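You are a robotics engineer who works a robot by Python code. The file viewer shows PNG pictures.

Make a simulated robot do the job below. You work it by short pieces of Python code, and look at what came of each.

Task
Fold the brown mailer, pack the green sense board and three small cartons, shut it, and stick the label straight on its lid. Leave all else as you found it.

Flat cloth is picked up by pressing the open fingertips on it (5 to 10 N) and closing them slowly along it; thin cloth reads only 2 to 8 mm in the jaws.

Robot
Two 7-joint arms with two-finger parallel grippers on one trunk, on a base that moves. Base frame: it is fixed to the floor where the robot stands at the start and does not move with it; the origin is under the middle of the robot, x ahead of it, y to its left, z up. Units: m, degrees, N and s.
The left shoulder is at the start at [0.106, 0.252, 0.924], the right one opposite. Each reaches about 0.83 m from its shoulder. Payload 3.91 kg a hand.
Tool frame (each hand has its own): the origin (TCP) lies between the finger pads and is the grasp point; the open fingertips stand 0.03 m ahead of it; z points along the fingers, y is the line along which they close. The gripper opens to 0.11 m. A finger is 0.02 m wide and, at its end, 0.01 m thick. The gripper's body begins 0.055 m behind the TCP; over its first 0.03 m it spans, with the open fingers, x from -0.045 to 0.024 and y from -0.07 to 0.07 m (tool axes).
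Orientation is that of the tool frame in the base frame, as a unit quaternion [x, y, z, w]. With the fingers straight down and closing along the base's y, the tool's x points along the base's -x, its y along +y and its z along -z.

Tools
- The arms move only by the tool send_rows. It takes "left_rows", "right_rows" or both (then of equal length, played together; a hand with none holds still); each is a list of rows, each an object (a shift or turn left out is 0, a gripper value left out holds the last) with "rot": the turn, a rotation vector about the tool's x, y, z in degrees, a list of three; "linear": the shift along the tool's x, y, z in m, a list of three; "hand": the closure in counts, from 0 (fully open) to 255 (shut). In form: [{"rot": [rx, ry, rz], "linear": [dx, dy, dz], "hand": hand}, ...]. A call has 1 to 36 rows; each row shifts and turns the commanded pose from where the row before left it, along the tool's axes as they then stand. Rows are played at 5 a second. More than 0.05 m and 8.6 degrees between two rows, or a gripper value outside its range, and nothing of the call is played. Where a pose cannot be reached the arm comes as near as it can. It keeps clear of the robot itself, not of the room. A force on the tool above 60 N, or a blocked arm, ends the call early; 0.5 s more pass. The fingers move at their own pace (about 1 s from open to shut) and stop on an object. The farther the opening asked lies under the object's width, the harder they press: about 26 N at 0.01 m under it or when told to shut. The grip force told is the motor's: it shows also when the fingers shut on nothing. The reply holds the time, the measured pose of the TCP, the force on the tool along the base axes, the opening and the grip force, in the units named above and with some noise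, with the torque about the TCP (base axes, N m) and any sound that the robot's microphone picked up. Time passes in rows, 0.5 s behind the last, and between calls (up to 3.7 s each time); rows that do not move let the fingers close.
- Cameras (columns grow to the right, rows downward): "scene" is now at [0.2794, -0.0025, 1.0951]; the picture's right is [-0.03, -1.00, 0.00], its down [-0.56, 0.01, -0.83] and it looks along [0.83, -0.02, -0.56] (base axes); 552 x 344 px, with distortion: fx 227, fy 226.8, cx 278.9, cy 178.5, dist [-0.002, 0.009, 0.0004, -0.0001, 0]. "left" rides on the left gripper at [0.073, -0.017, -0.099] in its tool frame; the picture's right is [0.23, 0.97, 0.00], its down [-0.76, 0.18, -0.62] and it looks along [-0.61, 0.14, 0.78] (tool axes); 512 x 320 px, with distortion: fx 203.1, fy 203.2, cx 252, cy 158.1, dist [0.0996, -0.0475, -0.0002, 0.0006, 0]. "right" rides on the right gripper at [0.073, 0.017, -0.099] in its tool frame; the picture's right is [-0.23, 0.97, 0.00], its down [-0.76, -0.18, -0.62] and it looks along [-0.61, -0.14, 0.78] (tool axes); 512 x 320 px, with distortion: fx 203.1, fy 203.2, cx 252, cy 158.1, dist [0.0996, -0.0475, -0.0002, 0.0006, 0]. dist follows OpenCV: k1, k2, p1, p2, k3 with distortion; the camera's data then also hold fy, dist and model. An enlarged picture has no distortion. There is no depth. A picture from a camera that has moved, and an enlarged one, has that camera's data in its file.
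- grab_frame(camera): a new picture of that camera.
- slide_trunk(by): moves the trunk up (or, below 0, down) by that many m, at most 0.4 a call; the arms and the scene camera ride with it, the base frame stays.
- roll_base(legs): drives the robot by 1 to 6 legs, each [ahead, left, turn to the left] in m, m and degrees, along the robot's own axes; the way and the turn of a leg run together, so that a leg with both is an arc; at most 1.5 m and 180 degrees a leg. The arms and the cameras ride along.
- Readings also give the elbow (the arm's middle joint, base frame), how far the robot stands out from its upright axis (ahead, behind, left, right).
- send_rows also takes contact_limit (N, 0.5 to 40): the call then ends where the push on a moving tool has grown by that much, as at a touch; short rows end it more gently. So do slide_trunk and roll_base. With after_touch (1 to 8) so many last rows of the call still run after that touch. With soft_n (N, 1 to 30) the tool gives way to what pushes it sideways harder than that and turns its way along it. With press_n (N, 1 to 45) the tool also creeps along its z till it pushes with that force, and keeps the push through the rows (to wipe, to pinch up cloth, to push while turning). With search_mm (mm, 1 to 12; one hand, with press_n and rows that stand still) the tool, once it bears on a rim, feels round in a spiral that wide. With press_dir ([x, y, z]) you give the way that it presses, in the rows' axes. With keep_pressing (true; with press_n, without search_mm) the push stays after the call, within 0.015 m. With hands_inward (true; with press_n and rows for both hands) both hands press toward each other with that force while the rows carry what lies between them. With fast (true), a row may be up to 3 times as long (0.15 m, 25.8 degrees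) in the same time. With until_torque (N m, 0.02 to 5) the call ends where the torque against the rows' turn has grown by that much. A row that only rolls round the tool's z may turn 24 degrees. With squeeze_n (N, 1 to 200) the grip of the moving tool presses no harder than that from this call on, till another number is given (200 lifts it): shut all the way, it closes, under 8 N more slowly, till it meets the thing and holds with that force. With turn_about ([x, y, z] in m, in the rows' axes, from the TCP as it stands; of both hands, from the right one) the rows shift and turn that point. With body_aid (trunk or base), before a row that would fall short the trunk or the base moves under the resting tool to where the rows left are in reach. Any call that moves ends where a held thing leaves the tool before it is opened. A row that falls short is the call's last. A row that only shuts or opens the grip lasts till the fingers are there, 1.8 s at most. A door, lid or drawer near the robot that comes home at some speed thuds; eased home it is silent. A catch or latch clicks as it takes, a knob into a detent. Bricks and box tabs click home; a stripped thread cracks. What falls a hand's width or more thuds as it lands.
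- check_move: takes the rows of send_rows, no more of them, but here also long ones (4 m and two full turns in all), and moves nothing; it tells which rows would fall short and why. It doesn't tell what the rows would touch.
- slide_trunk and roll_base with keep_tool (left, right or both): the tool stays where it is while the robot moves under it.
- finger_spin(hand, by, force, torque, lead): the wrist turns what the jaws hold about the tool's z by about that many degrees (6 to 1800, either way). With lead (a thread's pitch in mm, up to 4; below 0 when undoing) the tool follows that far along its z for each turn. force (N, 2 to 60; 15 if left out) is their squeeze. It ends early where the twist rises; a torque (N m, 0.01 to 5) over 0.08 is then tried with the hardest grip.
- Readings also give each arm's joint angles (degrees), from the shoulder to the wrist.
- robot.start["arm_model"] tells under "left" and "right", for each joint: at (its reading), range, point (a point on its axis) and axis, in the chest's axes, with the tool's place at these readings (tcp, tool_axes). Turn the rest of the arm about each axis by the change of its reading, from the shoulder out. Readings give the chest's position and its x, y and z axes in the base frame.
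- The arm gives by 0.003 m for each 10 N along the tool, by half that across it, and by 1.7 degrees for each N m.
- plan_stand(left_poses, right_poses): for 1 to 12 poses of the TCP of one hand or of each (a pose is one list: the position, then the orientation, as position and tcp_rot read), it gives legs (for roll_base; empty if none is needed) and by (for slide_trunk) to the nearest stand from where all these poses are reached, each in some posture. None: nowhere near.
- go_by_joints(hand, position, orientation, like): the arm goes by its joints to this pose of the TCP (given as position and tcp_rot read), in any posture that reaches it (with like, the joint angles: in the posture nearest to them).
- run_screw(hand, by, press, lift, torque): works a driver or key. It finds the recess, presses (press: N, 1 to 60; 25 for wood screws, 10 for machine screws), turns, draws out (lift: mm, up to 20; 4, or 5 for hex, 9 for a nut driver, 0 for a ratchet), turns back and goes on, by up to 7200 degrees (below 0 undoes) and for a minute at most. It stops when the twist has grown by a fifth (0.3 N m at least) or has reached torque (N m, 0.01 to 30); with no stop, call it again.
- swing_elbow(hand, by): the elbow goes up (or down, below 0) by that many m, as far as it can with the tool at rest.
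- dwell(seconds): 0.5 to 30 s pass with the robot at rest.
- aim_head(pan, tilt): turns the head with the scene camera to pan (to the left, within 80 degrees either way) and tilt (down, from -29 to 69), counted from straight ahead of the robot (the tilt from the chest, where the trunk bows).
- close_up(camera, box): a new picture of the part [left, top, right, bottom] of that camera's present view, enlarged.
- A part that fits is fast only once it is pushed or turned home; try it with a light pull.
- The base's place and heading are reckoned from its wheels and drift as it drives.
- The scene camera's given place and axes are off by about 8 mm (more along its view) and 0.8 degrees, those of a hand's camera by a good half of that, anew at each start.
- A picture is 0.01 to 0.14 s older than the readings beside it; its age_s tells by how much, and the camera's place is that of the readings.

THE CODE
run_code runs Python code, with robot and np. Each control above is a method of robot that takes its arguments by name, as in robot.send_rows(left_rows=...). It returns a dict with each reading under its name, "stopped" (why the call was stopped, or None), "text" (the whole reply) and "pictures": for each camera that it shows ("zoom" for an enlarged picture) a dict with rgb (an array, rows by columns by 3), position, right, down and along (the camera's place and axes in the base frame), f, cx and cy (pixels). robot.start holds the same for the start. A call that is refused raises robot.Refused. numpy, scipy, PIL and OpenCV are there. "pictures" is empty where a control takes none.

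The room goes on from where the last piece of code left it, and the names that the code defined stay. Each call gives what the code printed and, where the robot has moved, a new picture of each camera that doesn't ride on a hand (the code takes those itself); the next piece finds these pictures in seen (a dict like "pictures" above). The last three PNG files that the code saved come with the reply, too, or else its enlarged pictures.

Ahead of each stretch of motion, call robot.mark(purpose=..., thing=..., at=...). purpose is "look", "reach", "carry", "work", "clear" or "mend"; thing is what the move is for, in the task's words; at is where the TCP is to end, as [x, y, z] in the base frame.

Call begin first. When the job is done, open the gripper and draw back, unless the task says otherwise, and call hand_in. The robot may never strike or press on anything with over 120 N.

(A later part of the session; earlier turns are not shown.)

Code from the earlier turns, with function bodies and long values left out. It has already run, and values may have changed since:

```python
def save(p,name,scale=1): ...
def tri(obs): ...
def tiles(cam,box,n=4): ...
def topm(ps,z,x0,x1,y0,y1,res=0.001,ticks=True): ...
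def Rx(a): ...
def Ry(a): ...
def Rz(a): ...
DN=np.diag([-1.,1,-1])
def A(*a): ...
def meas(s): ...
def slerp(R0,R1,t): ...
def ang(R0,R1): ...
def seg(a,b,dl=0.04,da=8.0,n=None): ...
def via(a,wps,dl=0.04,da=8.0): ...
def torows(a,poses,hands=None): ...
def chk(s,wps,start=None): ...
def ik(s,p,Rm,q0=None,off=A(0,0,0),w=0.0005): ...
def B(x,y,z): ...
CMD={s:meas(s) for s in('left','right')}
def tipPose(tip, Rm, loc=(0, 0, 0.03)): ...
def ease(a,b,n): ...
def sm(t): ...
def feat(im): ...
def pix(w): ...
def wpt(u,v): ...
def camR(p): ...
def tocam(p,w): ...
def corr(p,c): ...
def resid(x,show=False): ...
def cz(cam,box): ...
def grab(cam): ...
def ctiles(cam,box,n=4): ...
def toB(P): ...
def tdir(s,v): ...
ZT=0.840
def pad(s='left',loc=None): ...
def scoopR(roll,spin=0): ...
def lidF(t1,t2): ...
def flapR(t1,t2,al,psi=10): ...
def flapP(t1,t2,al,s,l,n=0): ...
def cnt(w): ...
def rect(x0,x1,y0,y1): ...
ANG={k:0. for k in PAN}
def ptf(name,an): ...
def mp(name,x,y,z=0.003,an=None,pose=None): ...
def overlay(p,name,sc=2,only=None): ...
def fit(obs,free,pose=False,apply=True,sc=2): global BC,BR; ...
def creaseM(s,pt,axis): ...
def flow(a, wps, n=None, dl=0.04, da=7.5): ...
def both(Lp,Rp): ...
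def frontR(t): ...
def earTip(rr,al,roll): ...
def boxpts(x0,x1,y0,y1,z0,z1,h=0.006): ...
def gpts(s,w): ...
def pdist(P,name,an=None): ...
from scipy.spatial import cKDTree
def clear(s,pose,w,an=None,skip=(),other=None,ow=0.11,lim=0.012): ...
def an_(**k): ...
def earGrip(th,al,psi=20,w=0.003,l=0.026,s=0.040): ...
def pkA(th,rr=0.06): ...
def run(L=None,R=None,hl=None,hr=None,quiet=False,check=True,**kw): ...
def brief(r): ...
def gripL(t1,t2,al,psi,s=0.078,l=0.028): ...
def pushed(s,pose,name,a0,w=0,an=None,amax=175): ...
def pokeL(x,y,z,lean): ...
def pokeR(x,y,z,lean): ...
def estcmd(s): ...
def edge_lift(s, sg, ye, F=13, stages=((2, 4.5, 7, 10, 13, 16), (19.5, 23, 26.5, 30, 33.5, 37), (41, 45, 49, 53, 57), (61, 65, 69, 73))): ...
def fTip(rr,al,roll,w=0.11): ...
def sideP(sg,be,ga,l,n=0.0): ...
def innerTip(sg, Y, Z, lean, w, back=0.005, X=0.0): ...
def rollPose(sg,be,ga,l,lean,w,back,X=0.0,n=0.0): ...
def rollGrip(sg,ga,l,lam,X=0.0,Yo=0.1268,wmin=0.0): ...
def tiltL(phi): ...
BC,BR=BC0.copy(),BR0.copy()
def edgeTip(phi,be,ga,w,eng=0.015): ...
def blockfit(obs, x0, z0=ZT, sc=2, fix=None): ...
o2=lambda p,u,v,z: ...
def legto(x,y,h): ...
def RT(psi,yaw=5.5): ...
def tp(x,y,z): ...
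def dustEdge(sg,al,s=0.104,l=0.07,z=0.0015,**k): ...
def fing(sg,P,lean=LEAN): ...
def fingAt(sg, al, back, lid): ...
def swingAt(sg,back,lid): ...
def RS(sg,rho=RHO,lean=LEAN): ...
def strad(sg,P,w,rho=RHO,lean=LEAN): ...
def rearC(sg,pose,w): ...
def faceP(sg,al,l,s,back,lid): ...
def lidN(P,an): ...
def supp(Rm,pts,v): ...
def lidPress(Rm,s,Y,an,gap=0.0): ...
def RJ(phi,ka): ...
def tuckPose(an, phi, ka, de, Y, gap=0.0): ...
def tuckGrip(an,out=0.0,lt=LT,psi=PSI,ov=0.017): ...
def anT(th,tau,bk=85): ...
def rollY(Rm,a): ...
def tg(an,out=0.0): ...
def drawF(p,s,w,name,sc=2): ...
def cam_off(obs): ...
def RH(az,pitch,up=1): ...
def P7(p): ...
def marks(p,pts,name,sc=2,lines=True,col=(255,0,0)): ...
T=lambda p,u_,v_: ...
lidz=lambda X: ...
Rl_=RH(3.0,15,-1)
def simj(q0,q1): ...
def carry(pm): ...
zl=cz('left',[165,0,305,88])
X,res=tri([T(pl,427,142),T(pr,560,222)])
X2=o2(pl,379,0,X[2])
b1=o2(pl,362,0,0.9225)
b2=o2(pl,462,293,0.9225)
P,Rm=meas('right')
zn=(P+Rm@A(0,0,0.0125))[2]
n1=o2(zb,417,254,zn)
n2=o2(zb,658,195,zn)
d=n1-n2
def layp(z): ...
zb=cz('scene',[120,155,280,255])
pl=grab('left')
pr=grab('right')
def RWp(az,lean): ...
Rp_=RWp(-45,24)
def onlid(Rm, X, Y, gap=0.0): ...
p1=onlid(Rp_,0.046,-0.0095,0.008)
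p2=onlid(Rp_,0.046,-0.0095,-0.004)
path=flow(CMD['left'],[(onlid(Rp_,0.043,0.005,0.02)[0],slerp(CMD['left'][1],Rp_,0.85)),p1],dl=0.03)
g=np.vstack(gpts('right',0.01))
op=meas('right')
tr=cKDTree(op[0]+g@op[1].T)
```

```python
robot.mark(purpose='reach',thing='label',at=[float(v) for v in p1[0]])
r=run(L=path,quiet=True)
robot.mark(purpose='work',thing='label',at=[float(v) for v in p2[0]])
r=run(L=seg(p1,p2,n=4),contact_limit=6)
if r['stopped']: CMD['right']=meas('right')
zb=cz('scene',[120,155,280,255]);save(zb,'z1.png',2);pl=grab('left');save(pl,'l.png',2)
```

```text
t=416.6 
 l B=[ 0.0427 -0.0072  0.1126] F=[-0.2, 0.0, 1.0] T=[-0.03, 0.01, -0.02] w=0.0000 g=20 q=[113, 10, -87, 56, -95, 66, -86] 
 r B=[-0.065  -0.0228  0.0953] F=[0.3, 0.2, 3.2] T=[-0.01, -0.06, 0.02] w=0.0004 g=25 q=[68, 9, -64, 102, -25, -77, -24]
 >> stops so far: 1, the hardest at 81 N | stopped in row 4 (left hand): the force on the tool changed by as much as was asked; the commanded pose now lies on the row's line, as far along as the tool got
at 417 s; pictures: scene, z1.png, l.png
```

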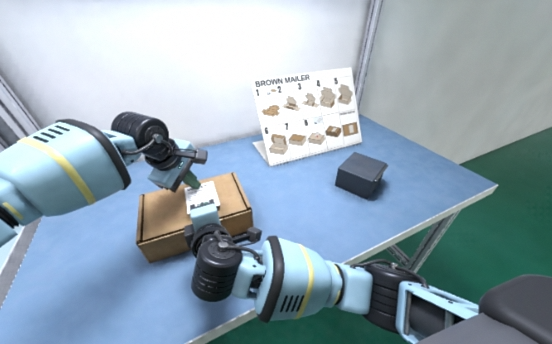

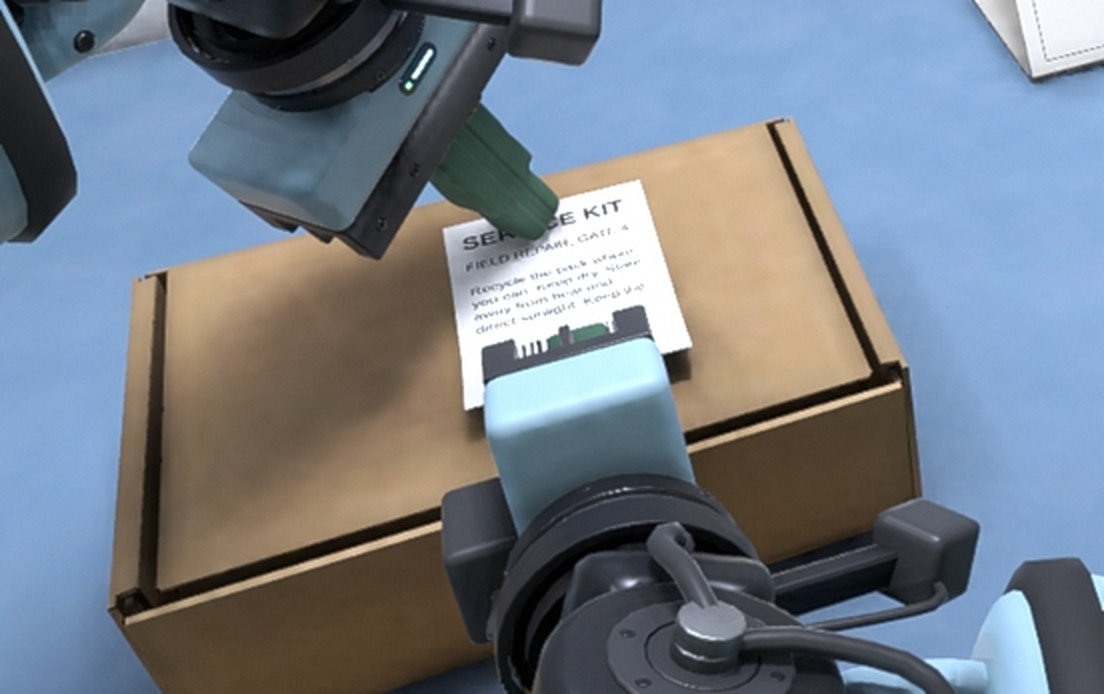

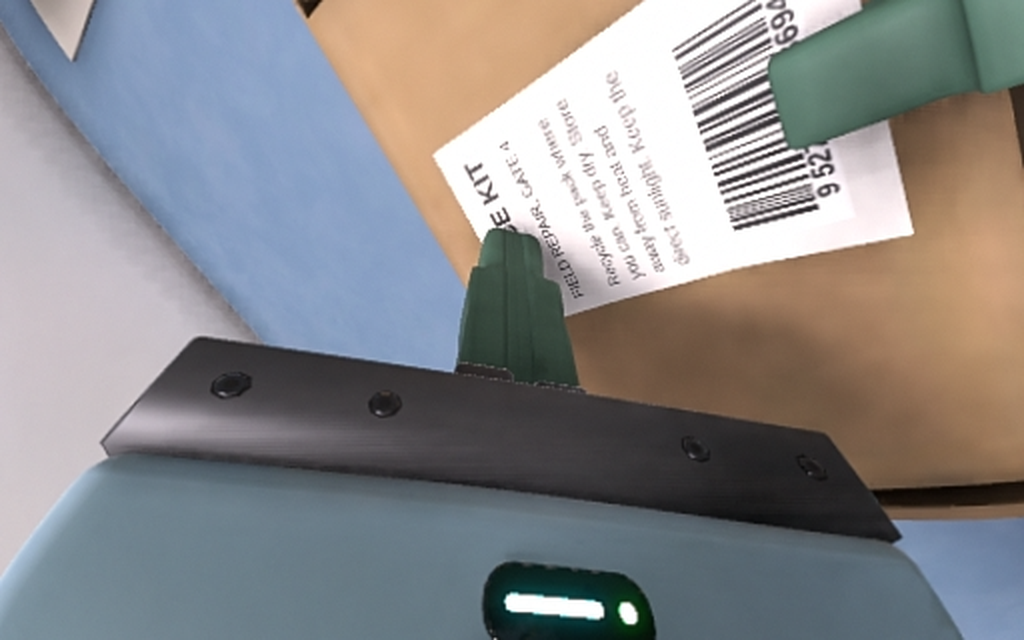

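```python
pl_=CMD['left'];dn=[float(v) for v in pl_[1].T@A(0,0,-1)]
robot.mark(purpose='work',thing='label',at=[float(v) for v in pl_[0]])
r=run(L=[pl_]*4,press_n=6,press_dir=dn,keep_pressing=True)
CMD['right']=meas('right');P0,R0=CMD['right'];yup=-R0[:,1]
o=P0+yup*0.0045
path=[(P0+yup*0.003,R0),(o,R0),(o,R0)]+[(o-R0[:,2]*d,R0) for d in (0.006,0.014,0.024,0.036)]
robot.mark(purpose='clear',thing='label',at=[float(v) for v in path[-1][0]])
r=run(R=path,hr=cnt(0.008))
zb=cz('scene',[120,155,280,255]);save(zb,'z1.png',2);pl=grab('left');save(pl,'l.png',2);pr=grab('right');save(pr,'r.png',2)
```

```text
t=417.6 
 l B=[ 0.0427 -0.0072  0.1122] F=[0.0, 0.3, 6.2] T=[-0.02, -0.04, 0.05] w=0.0000 g=20 q=[113, 10, -87, 56, -95, 66, -86] 
 r B=[-0.065  -0.0228  0.0952] F=[1.1, -0.7, 2.6] T=[0.04, -0.06, -0.04] w=0.0004 g=26 q=[68, 9, -64, 102, -25, -77, -24]
 >> stops so far: 1, the hardest at 81 N
t=419.6 
 l B=[ 0.0427 -0.0072  0.1123] F=[0.5, 0.6, 5.5] T=[-0.01, -0.01, -0.01] w=0.0000 g=20 q=[113, 10, -87, 56, -95, 66, -86] 
 r B=[-0.098  -0.0237  0.1095] F=[0.7, -1.2, -0.1] T=[-0.02, -0.04, 0.0] w=0.0084 g=0 q=[66, 10, -65, 109, -26, -83, -27]
 >> stops so far: 1, the hardest at 81 N
at 420 s; pictures: scene, z1.png, l.png, r.png
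```

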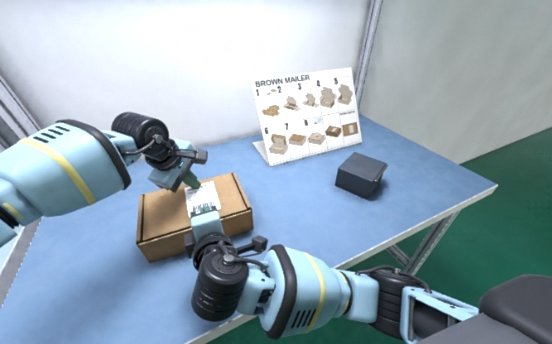

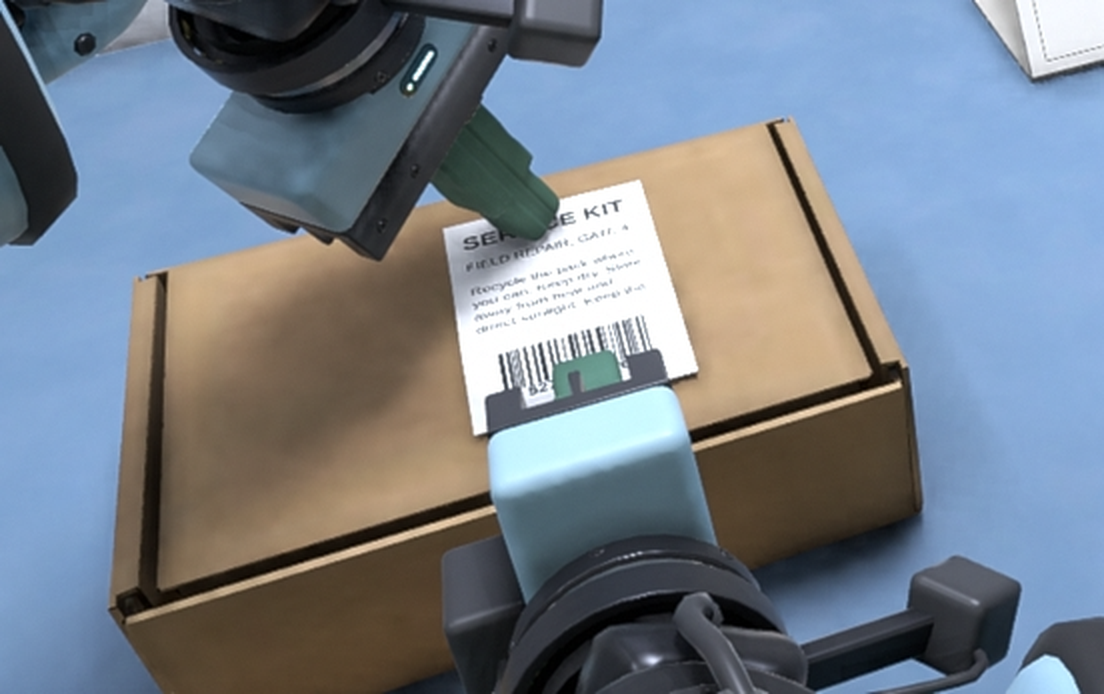

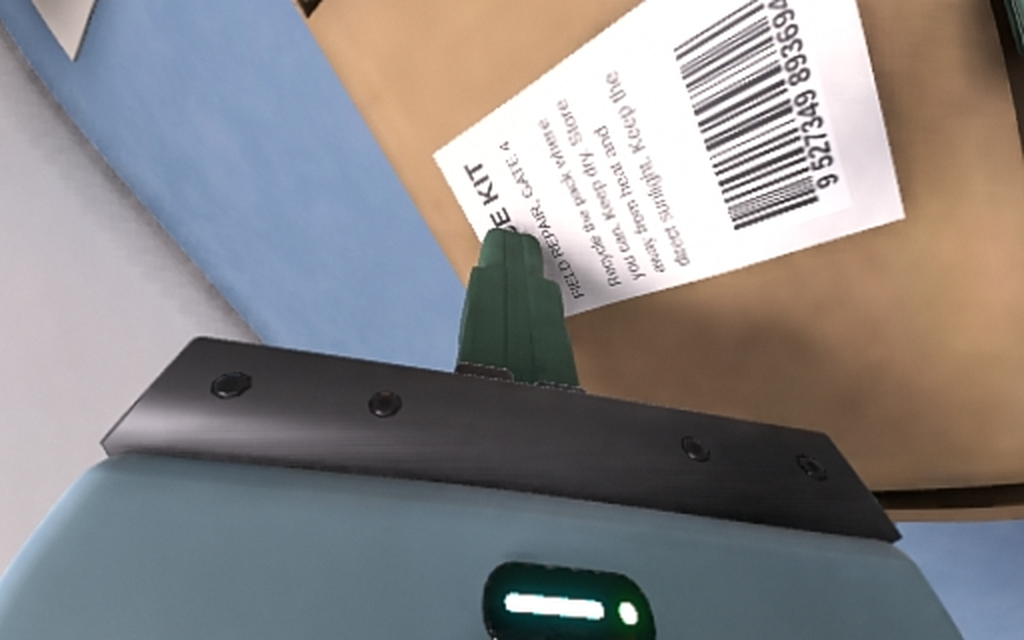

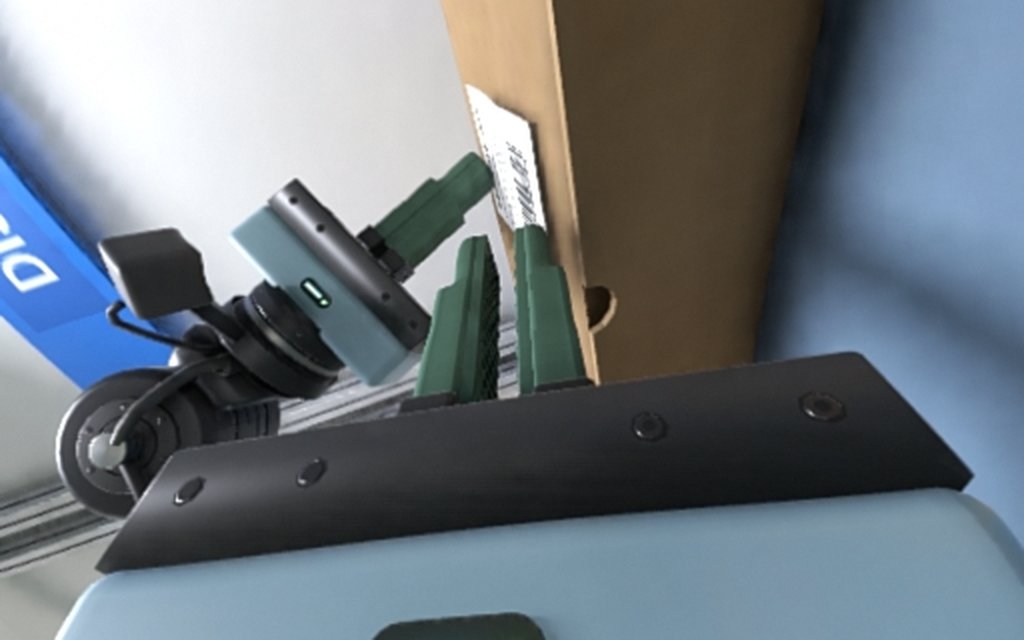

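```python
a=CMD['right'];Rr_=RH(12,15,-1)
endR=(A(0.585,0.03,1.02),Rr_)
path=flow(a,[(a[0]+A(-0.02,-0.02,0.02),a[1]),(a[0]+A(-0.045,-0.12,0.055),slerp(a[1],Rr_,0.5)),endR])
print(len(path),chk('right',path)['text'])
hr=[cnt(0.008)]*2+[cnt(0.03),cnt(0.06),cnt(0.09)]+[0]*(len(path)-5)
for p,h in zip(path,hr): print(toB(p[0]),clear('right',p,0.11*(1-h/255),ow=0.0))
```

```text
7 every row is in reach
[-0.1214 -0.0452  0.131 ] {'tab': 0.089}
[-0.134  -0.0779  0.1464] {'tab': 0.105}
[-0.1438 -0.1162  0.1584] {'tab': 0.117}
[-0.1523 -0.154   0.1664] {'tab': 0.12}
[-0.1603 -0.1917  0.1729] {'tab': 0.112}
[-0.1674 -0.2304  0.1778] {'tab': 0.107}
[-0.1732 -0.2699  0.18  ] {'tab': 0.109}
at 420 s; pictures: scene
```

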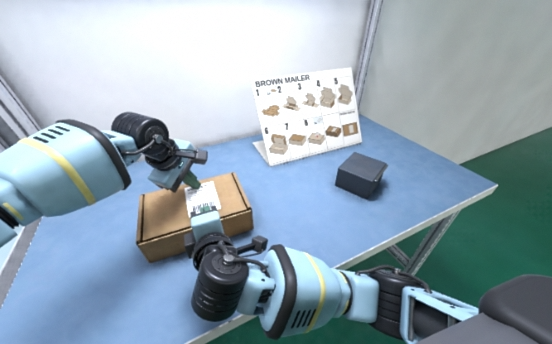

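```python
robot.mark(purpose='clear',thing='label',at=[float(v) for v in endR[0]])
r=run(R=path,hr=hr)
CMD['left']=estcmd('left')
dz=(CMD['left'][0]-onlid(Rp_,0.046,-0.0095)[0])[2];print(dz)
n=7
wp=[onlid(RWp(-45+30*k/n,24),0.046+(-0.049-0.046)*k/n,-0.0095-0.001*k/n,dz) for k in range(1,n+1)]
robot.mark(purpose='work',thing='label',at=[float(v) for v in wp[-1][0]])
r=run(L=wp,press_n=6,press_dir=[float(v) for v in CMD['left'][1].T@A(0,0,-1)])
zb=cz('scene',[120,155,280,255]);save(zb,'z1.png',2);pl=grab('left');save(pl,'l.png',2)
```

```text
t=421.6 
 l B=[ 0.0427 -0.0072  0.1122] F=[0.1, 0.2, 7.2] T=[0.0, -0.04, 0.01] w=0.0000 g=20 q=[113, 10, -87, 56, -95, 66, -86] 
 r B=[-0.1728 -0.2685  0.1838] F=[-0.8, -1.0, -0.5] T=[-0.04, -0.01, 0.0] w=0.1095 g=0 q=[55, 64, -39, 144, 6, -60, -26]
 >> stops so far: 1, the hardest at 81 N
-0.00285334999425757
t=423.4 
 l B=[-0.0501 -0.0077  0.1106] F=[3.7, 0.1, 3.6] T=[0.04, -0.11, -0.03] w=0.0000 g=20 q=[116, 17, -93, 88, -112, 75, -28] 
 r B=[-0.1732 -0.2694  0.1835] F=[0.4, -0.1, -0.2] T=[0.0, 0.0, 0.0] w=0.1095 g=0 q=[55, 64, -39, 144, 6, -60, -26]
 >> stops so far: 1, the hardest at 81 N
at 423 s; pictures: scene, z1.png, l.png
```

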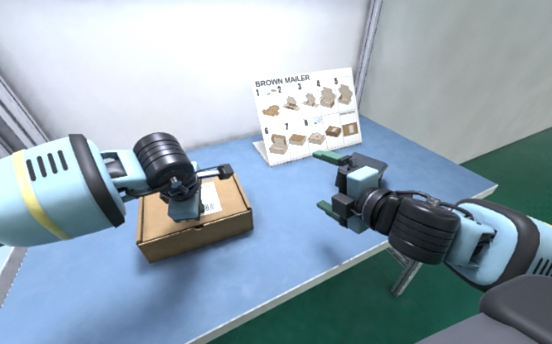

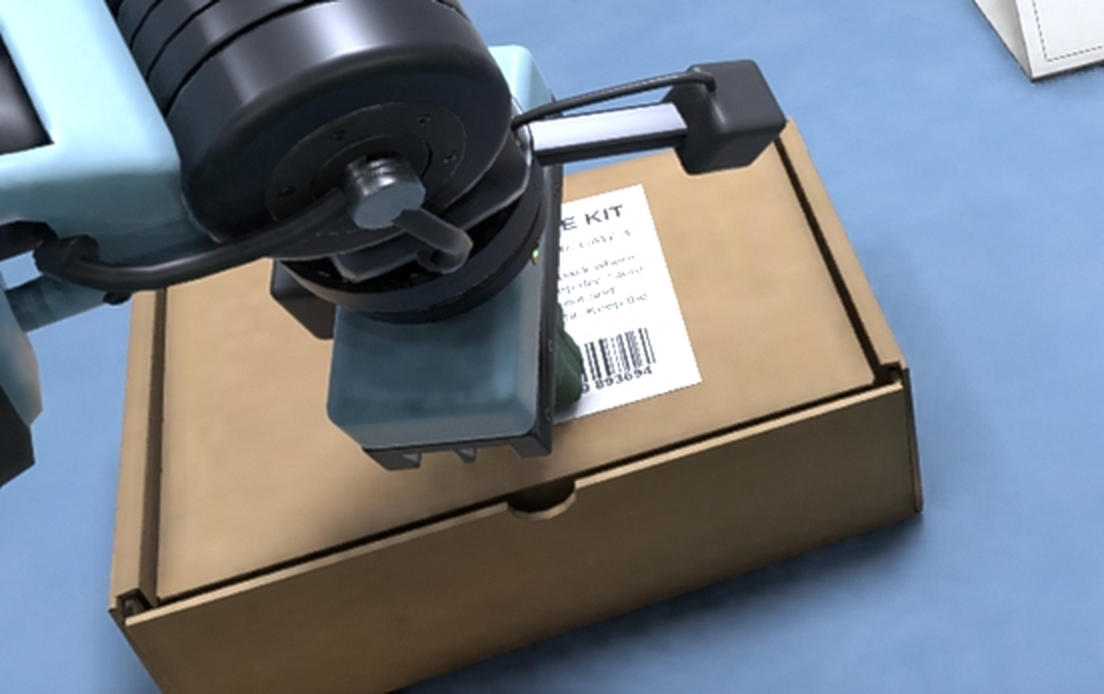

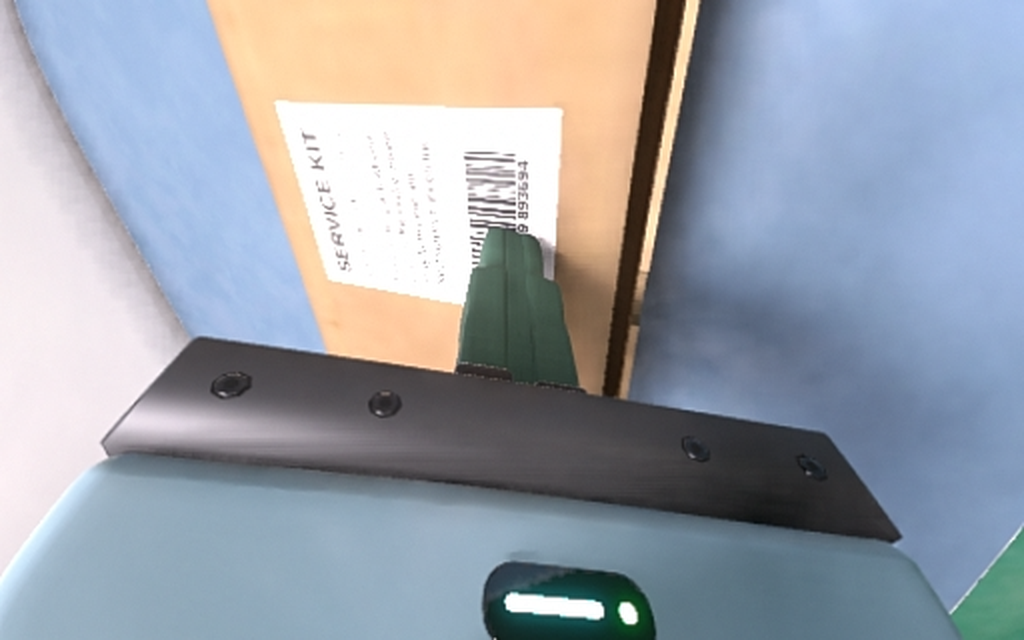

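```python
lidz=lambda X:0.0809+(X-0.046)*0.02
Rw=RWp(-15,24);CMD['left']=estcmd('left')
fl=[onlid(Rw,x,y,g) for x,y,g in((-0.046,-0.009,0.008),(-0.015,-0.002,0.014),(0.02,0.005,0.014),(0.048,0.0085,0.008),(0.054,0.0085,0.003),(0.054,0.0085,0.0005))]
pts=[(0.054,0.0085),(-0.047,0.0085),(-0.047,-0.048),(0.054,-0.048),(0.054,-0.029),(-0.047,-0.029)]
wp=[onlid(Rw,*pts[0],0.0005)]*3
for a_,b_ in zip(pts[:-1],pts[1:]):
    n=int(np.ceil(np.hypot(b_[0]-a_[0],b_[1]-a_[1])/0.0155))
    wp+=[onlid(Rw,a_[0]+(b_[0]-a_[0])*k/n,a_[1]+(b_[1]-a_[1])*k/n,0.0005) for k in range(1,n+1)]
print(len(wp),chk('left',fl)['text'],chk('left',[fl[-1]]+wp)['text'])
robot.mark(purpose='reach',thing='label',at=[float(v) for v in fl[-1][0]])
r=run(L=fl)
robot.mark(purpose='work',thing='label',at=[float(v) for v in wp[-1][0]])
r=run(L=wp,press_n=6,press_dir=[float(v) for v in Rw.T@A(0,0,-1)])
zb=cz('scene',[120,155,280,255]);save(zb,'z1.png',2);pl=grab('left');save(pl,'l.png',2)
```

```text
30 every row is in reach every row is in reach
t=424.9 
 l B=[0.0482 0.0087 0.112 ] F=[-0.4, -0.2, 5.1] T=[0.01, 0.02, -0.04] w=0.0000 g=20 q=[115, 9, -91, 57, -106, 70, -50] 
 r B=[-0.1729 -0.2711  0.1834] F=[1.3, -0.3, -0.3] T=[-0.01, 0.0, -0.01] w=0.1095 g=0 q=[55, 64, -39, 144, 6, -60, -26]
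 >> stops so far: 1, the hardest at 81 N
t=431.3 
 l B=[-0.0522 -0.029   0.1072] F=[0.0, -0.4, -0.3] T=[0.0, 0.01, -0.04] w=0.0000 g=20 q=[115, 14, -92, 84, -112, 76, -28] 
 r B=[-0.1727 -0.2713  0.1833] F=[0.7, 0.3, -0.2] T=[-0.01, -0.04, -0.02] w=0.1095 g=0 q=[55, 64, -39, 144, 6, -60, -26]
 >> stops so far: 1, the hardest at 81 N
at 431 s; pictures: scene, z1.png, l.png
```

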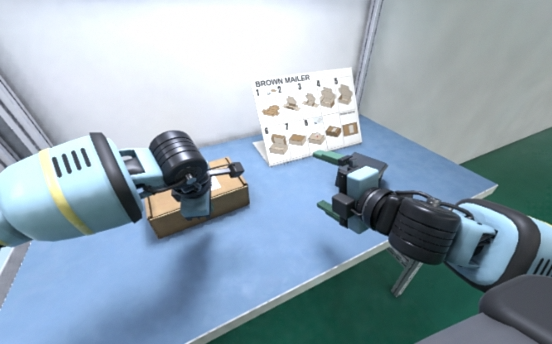

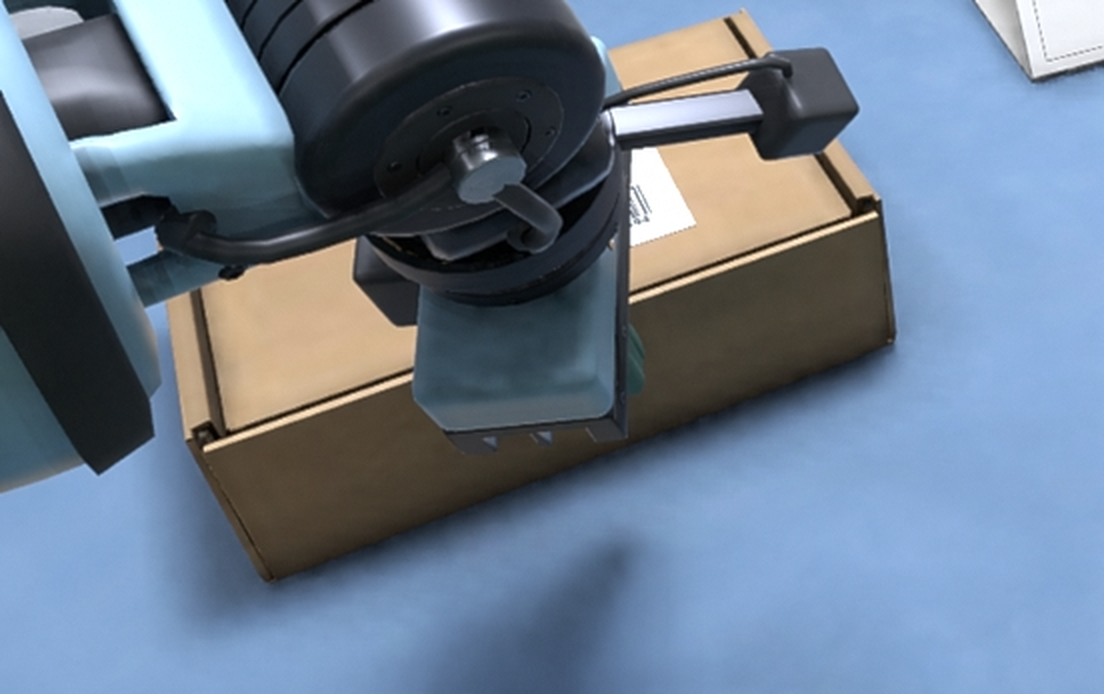

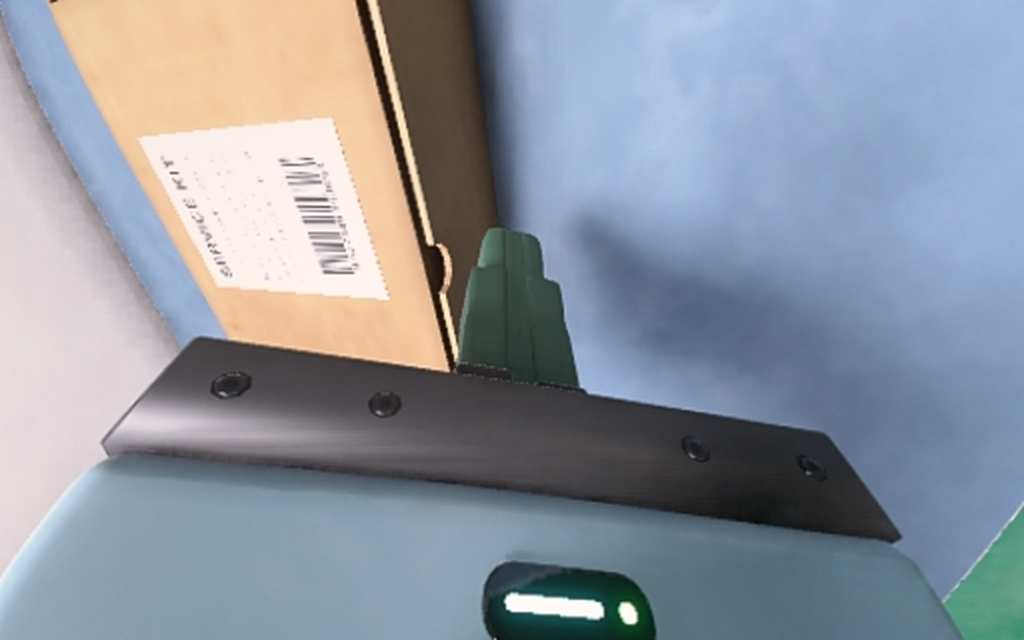

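```python
zl=cz('left',[50,45,240,164]);save(zl,'l.png',2)
pr=grab('right');save(pr,'r.png',2)
Lc=np.array([o2(pl,u_,v_,z_) for u_,v_,z_ in((139,138,0.9215),(331,118,0.9195),(389,299,0.9195),(217,288,0.9215))]);print(Lc,[round(np.linalg.norm(Lc[i]-Lc[(i+1)%4]),4) for i in range(4)])
d=Lc[0]+Lc[3]-Lc[1]-Lc[2];print(np.degrees(np.arctan2(d[1],d[0])),Lc.mean(0))
W=np.array([o2(zb,204,449,0.919),o2(zb,878,211,0.919)]);d=W[0]-W[1];print(W,np.degrees(np.arctan2(d[1],d[0]))-90,np.linalg.norm(d))
```

```text
[[0.89   0.2552 0.9215]
 [0.7777 0.2366 0.9195]
 [0.7649 0.3105 0.9195]
 [0.8801 0.332  0.9215]] [np.float64(0.1139), np.float64(0.075), np.float64(0.1172), np.float64(0.0774)]
10.013010507701452 [0.8282 0.2836 0.9205]
[[0.7172 0.4082 0.919 ]
 [0.7598 0.1658 0.919 ]] 9.963719325218662 0.2461131462793193
at 431 s; pictures: l.png, r.png
```

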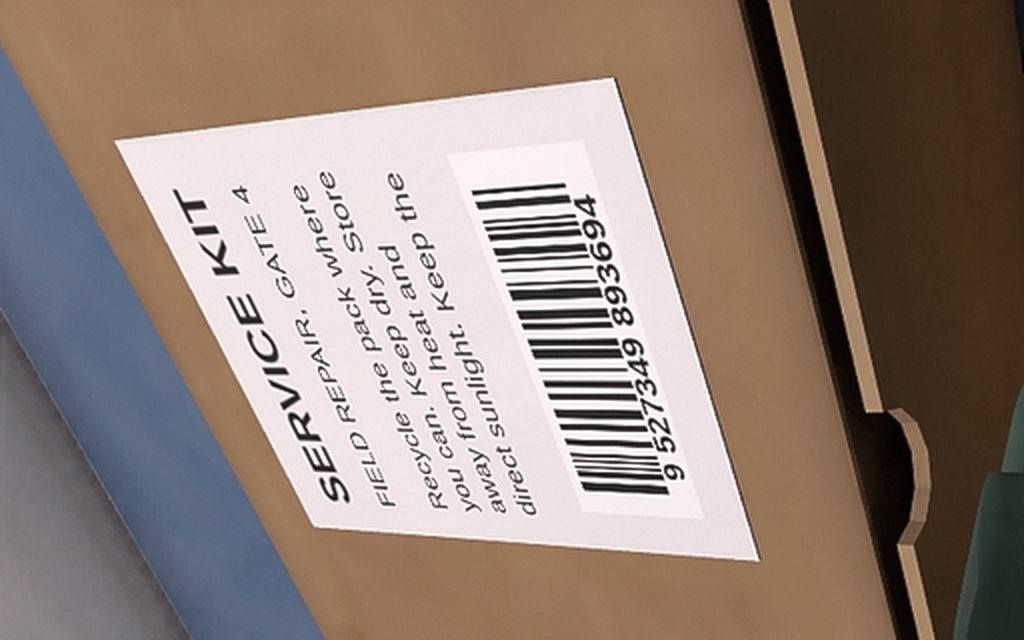

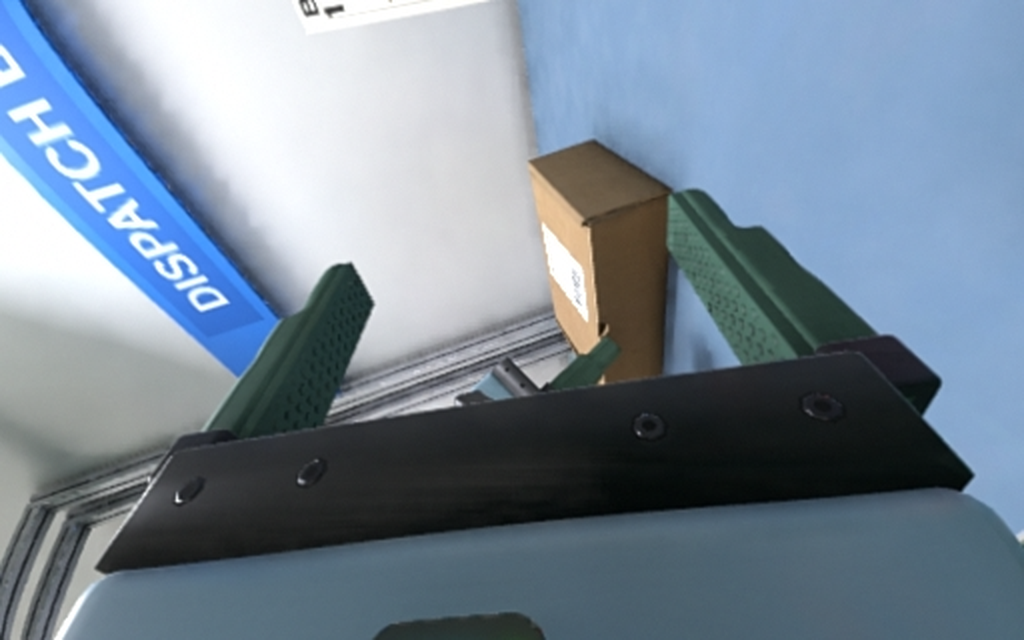

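```python
BC=A(0.8252,0.3023,ZT);BR=Rz(10.0)
Rw2=RWp(-20,33);CMD['left']=meas('left')
a=CMD['left'];print(toB(a[0]))
fl=flow(a,[(a[0]+A(0.012,-0.004,0.022),slerp(a[1],Rw2,0.25)),(onlid(Rw2,-0.03,-0.042,0.02)[0],slerp(a[1],Rw2,0.8)),onlid(Rw2,0.035,-0.047,0.012),onlid(Rw2,0.049,-0.047,0.005),onlid(Rw2,0.05,-0.047,0.0015)])
def lane(Y): return [onlid(Rw2,0.05,Y,0.0015)]*3+[onlid(Rw2,x,Y,0.0015) for x in np.linspace(0.05,-0.048,8)[1:]]
wp=lane(-0.047)
print(len(fl),chk('left',fl+wp)['text'])
ANG.update(back=88,lid=93.5)
for p in fl: print(toB(p[0]),clear('left',p,0.0))
```

```text
[-0.1333 -0.0029  0.1072]
7 left hand would fall short: row 6 (row 6: the arm is stretched; short by 0.019 m and 0.0 degrees; another posture of the arm reaches the last pose; with body_aid the robot looks for a place from which the rows are in reach)
[-0.1202 -0.0099  0.1293] {'tab': 0.098}
[-0.0908 -0.0226  0.1296] {'tab': 0.098}
[-0.0522 -0.0359  0.1297] {'tab': 0.099}
[-0.0143 -0.042   0.1287] {'tab': 0.098}
[ 0.0219 -0.044   0.1241] {'tab': 0.093}
[ 0.0406 -0.0441  0.1169] {'tab': 0.086, 'f:lid': 0.004}
[ 0.0421 -0.0441  0.1128] {'tab': 0.082, 'f:lid': 0.0}
at 431 s; pictures: scene
```

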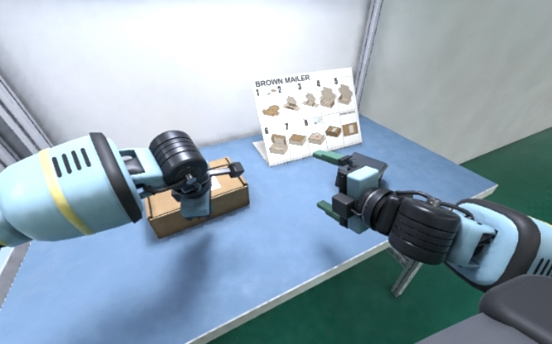

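```python
for az,ln in ((-30,40),(-30,45),(-25,50)):
    Rw2=RWp(az,ln)
    fl=flow(a,[(a[0]+A(0.012,-0.004,0.022),slerp(a[1],Rw2,0.25)),(onlid(Rw2,-0.03,-0.042,0.022)[0],slerp(a[1],Rw2,0.8)),onlid(Rw2,0.035,-0.047,0.012),onlid(Rw2,0.049,-0.047,0.005),onlid(Rw2,0.05,-0.047,0.0015)])
    wp=lane(-0.047);q=None
    for p in fl: q,e_,a_,el=ik('left',p[0],p[1],q0=q)
    print(az,ln,len(fl),chk('left',fl+wp)['text'][:120],q.round(0),el.round(2),[clear('left',p,0.0) for p in (fl[2],fl[-1],wp[-1])])
```

```text
-30 40 7 every row is in reach [ 111.   -5.  -86.   30. -109.   49.  -70.] [0.49 0.46 1.11] [{'tab': 0.1}, {'tab': 0.082, 'f:lid': 0.0}, {'tab': 0.08, 'f:lid': 0.0}]
-30 45 7 every row is in reach [ 110.    0.  -89.   41. -116.   45.  -59.] [0.49 0.5  1.11] [{'tab': 0.1}, {'tab': 0.082, 'f:lid': 0.0}, {'tab': 0.08, 'f:lid': 0.0}]
-25 50 7 every row is in reach [ 110.    2.  -93.   48. -127.   44.  -42.] [0.49 0.51 1.11] [{'tab': 0.099}, {'tab': 0.082, 'f:lid': 0.0}, {'tab': 0.08, 'f:lid': 0.0}]
at 431 s; pictures: scene
```

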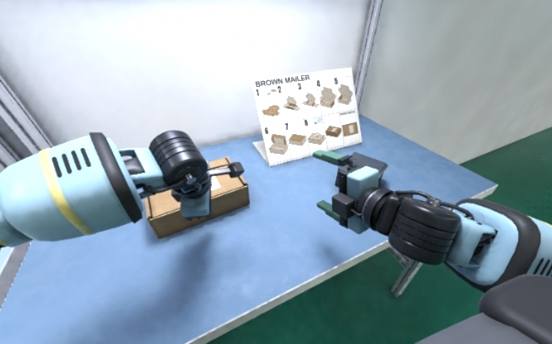

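```python
Rw2=RWp(-28,44)
fl=flow(a,[(a[0]+A(0.012,-0.004,0.022),slerp(a[1],Rw2,0.25)),(onlid(Rw2,-0.03,-0.042,0.022)[0],slerp(a[1],Rw2,0.8)),onlid(Rw2,0.035,-0.047,0.012),onlid(Rw2,0.049,-0.047,0.005),onlid(Rw2,0.05,-0.047,0.0015)])
wp=lane(-0.047);dn=[float(v) for v in Rw2.T@A(0,0,-1)]
robot.mark(purpose='reach',thing='label',at=[float(v) for v in fl[-1][0]])
r=run(L=fl)
robot.mark(purpose='work',thing='label',at=[float(v) for v in wp[-1][0]])
r=run(L=wp,press_n=5,press_dir=dn)
zb=cz('scene',[120,140,280,240]);save(zb,'z1.png',2);pl=grab('left');save(pl,'l.png',2)
```

```text
t=433.0 
 l B=[ 0.0379 -0.0408  0.1111] F=[0.0, -0.8, -0.4] T=[0.0, 0.01, 0.01] w=0.0000 g=20 q=[110, -1, -89, 39, -116, 47, -58] 
 r B=[-0.2834 -0.2278  0.1832] F=[-1.0, -0.9, 0.8] T=[0.01, 0.0, 0.0] w=0.1095 g=0 q=[55, 64, -39, 144, 6, -60, -26]
 >> stops so far: 1, the hardest at 81 N
t=435.6 
 l B=[-0.0592 -0.0405  0.1059] F=[3.5, 0.8, 3.5] T=[0.0, -0.11, 0.02] w=0.0000 g=20 q=[111, 11, -93, 76, -131, 58, -30] 
 r B=[-0.2834 -0.228   0.183 ] F=[-0.1, -0.3, 0.1] T=[-0.02, -0.01, 0.02] w=0.1095 g=0 q=[55, 64, -39, 144, 6, -60, -26]
 >> stops so far: 1, the hardest at 81 N
at 436 s; pictures: scene, z1.png, l.png
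```

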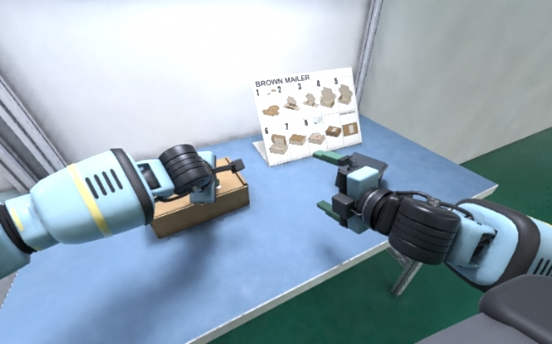

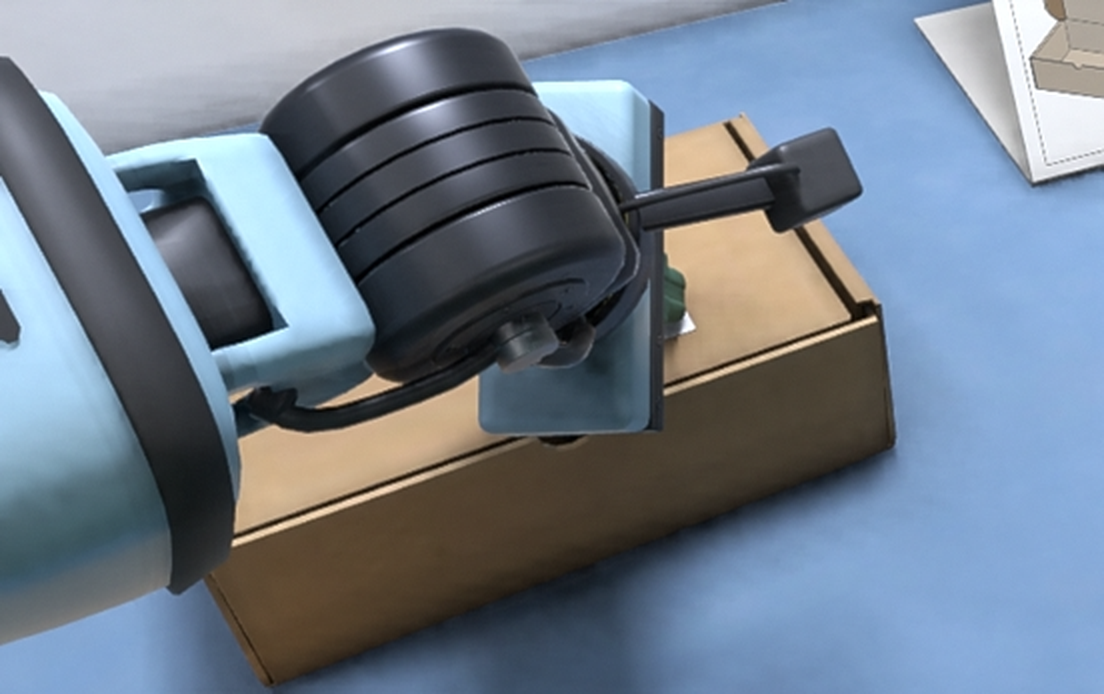

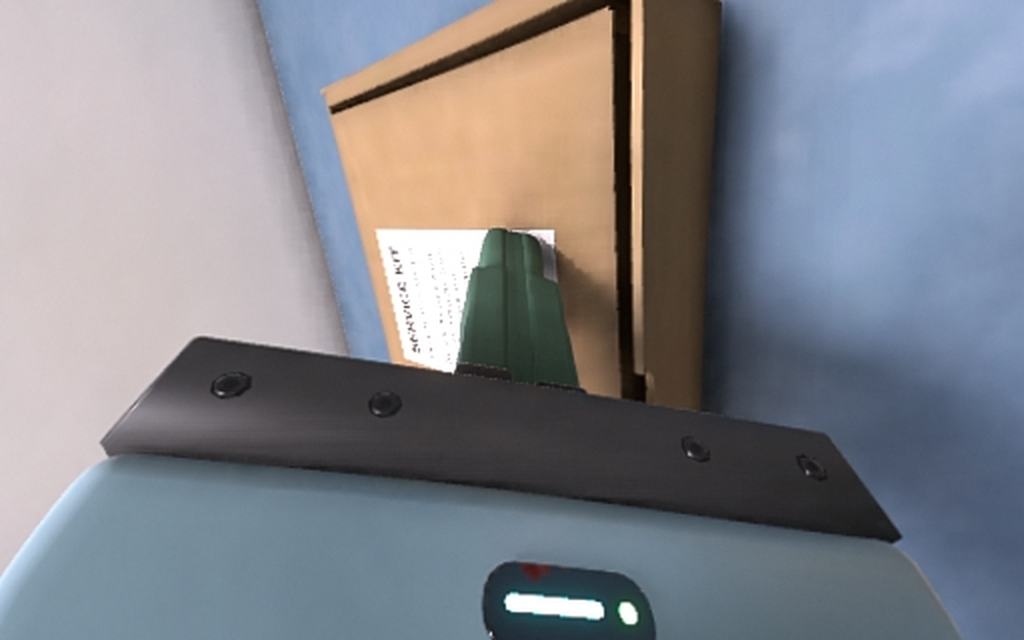

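```python
CMD['left']=estcmd('left')
fl=[onlid(Rw2,x,y,g) for x,y,g in((-0.046,-0.046,0.007),(-0.015,-0.04,0.013),(0.02,-0.033,0.013),(0.045,-0.029,0.007),(0.052,-0.029,0.002),(0.052,-0.029,-0.0005))]
wp=[onlid(Rw2,0.052,-0.029,-0.0005)]*3+[onlid(Rw2,x,-0.029,-0.0005) for x in np.linspace(0.052,-0.048,8)[1:]]
robot.mark(purpose='reach',thing='label',at=[float(v) for v in fl[-1][0]])
r=run(L=fl,quiet=True)
robot.mark(purpose='work',thing='label',at=[float(v) for v in wp[-1][0]])
r=run(L=wp,press_n=5,press_dir=dn)
a=CMD['left'];Re=RWp(-25,35)
endL=(A(0.64,0.42,1.06),Re)
path=flow(a,[(a[0]+A(-0.002,0.001,0.015),a[1]),(a[0]+A(-0.03,0.03,0.055),slerp(a[1],Re,0.4)),endL])
print(len(path),chk('left',path)['text'])
hl=[255,cnt(0.02),cnt(0.05),cnt(0.08)]+[0]*(len(path)-4)
print([clear('left',p,0.11*(1-h/255)) for p,h in zip(path,hl)])
```

```text
t=439.6 
 l B=[-0.0595 -0.0217  0.1064] F=[1.7, 0.3, 3.3] T=[0.0, -0.11, 0.03] w=0.0000 g=20 q=[111, 14, -93, 79, -132, 58, -30] 
 r B=[-0.2836 -0.2279  0.183 ] F=[0.2, 0.2, -0.3] T=[-0.01, 0.0, -0.01] w=0.1095 g=0 q=[55, 64, -39, 144, 6, -60, -26]
 >> stops so far: 1, the hardest at 81 N
7 every row is in reach
[{'tab': 0.095}, {'tab': 0.115}, {'tab': 0.125}, {'tab': 0.133}, {'tab': 0.139}, {'tab': 0.151}, {'tab': 0.158}]
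at 440 s; pictures: scene
```

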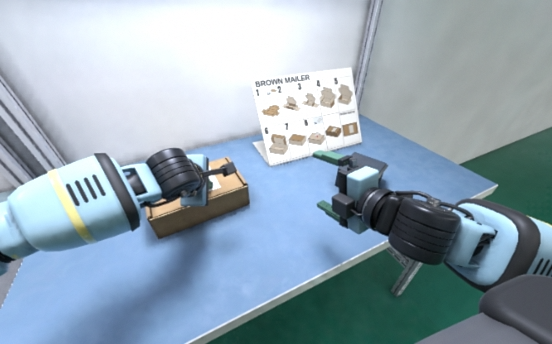

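```python
endL=(A(0.63,0.50,1.06),Re)
path=flow(a,[(a[0]+A(-0.002,0.001,0.015),a[1]),(a[0]+A(-0.03,0.04,0.055),slerp(a[1],Re,0.4)),endL])
hl=[255,cnt(0.02),cnt(0.05),cnt(0.08)]+[0]*(len(path)-4)
robot.mark(purpose='clear',thing='brown mailer',at=[float(v) for v in endL[0]])
r=run(L=path,hl=hl)
zb=cz('scene',[130,145,270,245]);save(zb,'z1.png',2);pl=grab('left');save(pl,'l.png',2);ps=grab('scene');save(ps,'s.png',2)
```

```text
t=442.0 
 l B=[-0.1575  0.2274  0.2195] F=[0.6, -0.5, -0.7] T=[0.01, 0.04, 0.01] w=0.1100 g=0 q=[123, 58, -85, 120, -108, 75, -40] 
 r B=[-0.2837 -0.2263  0.1827] F=[0.4, -0.3, 0.4] T=[0.01, 0.0, -0.01] w=0.1095 g=0 q=[54, 64, -39, 144, 6, -60, -26]
 >> stops so far: 1, the hardest at 81 N
at 442 s; pictures: scene, z1.png, l.png, s.png
```

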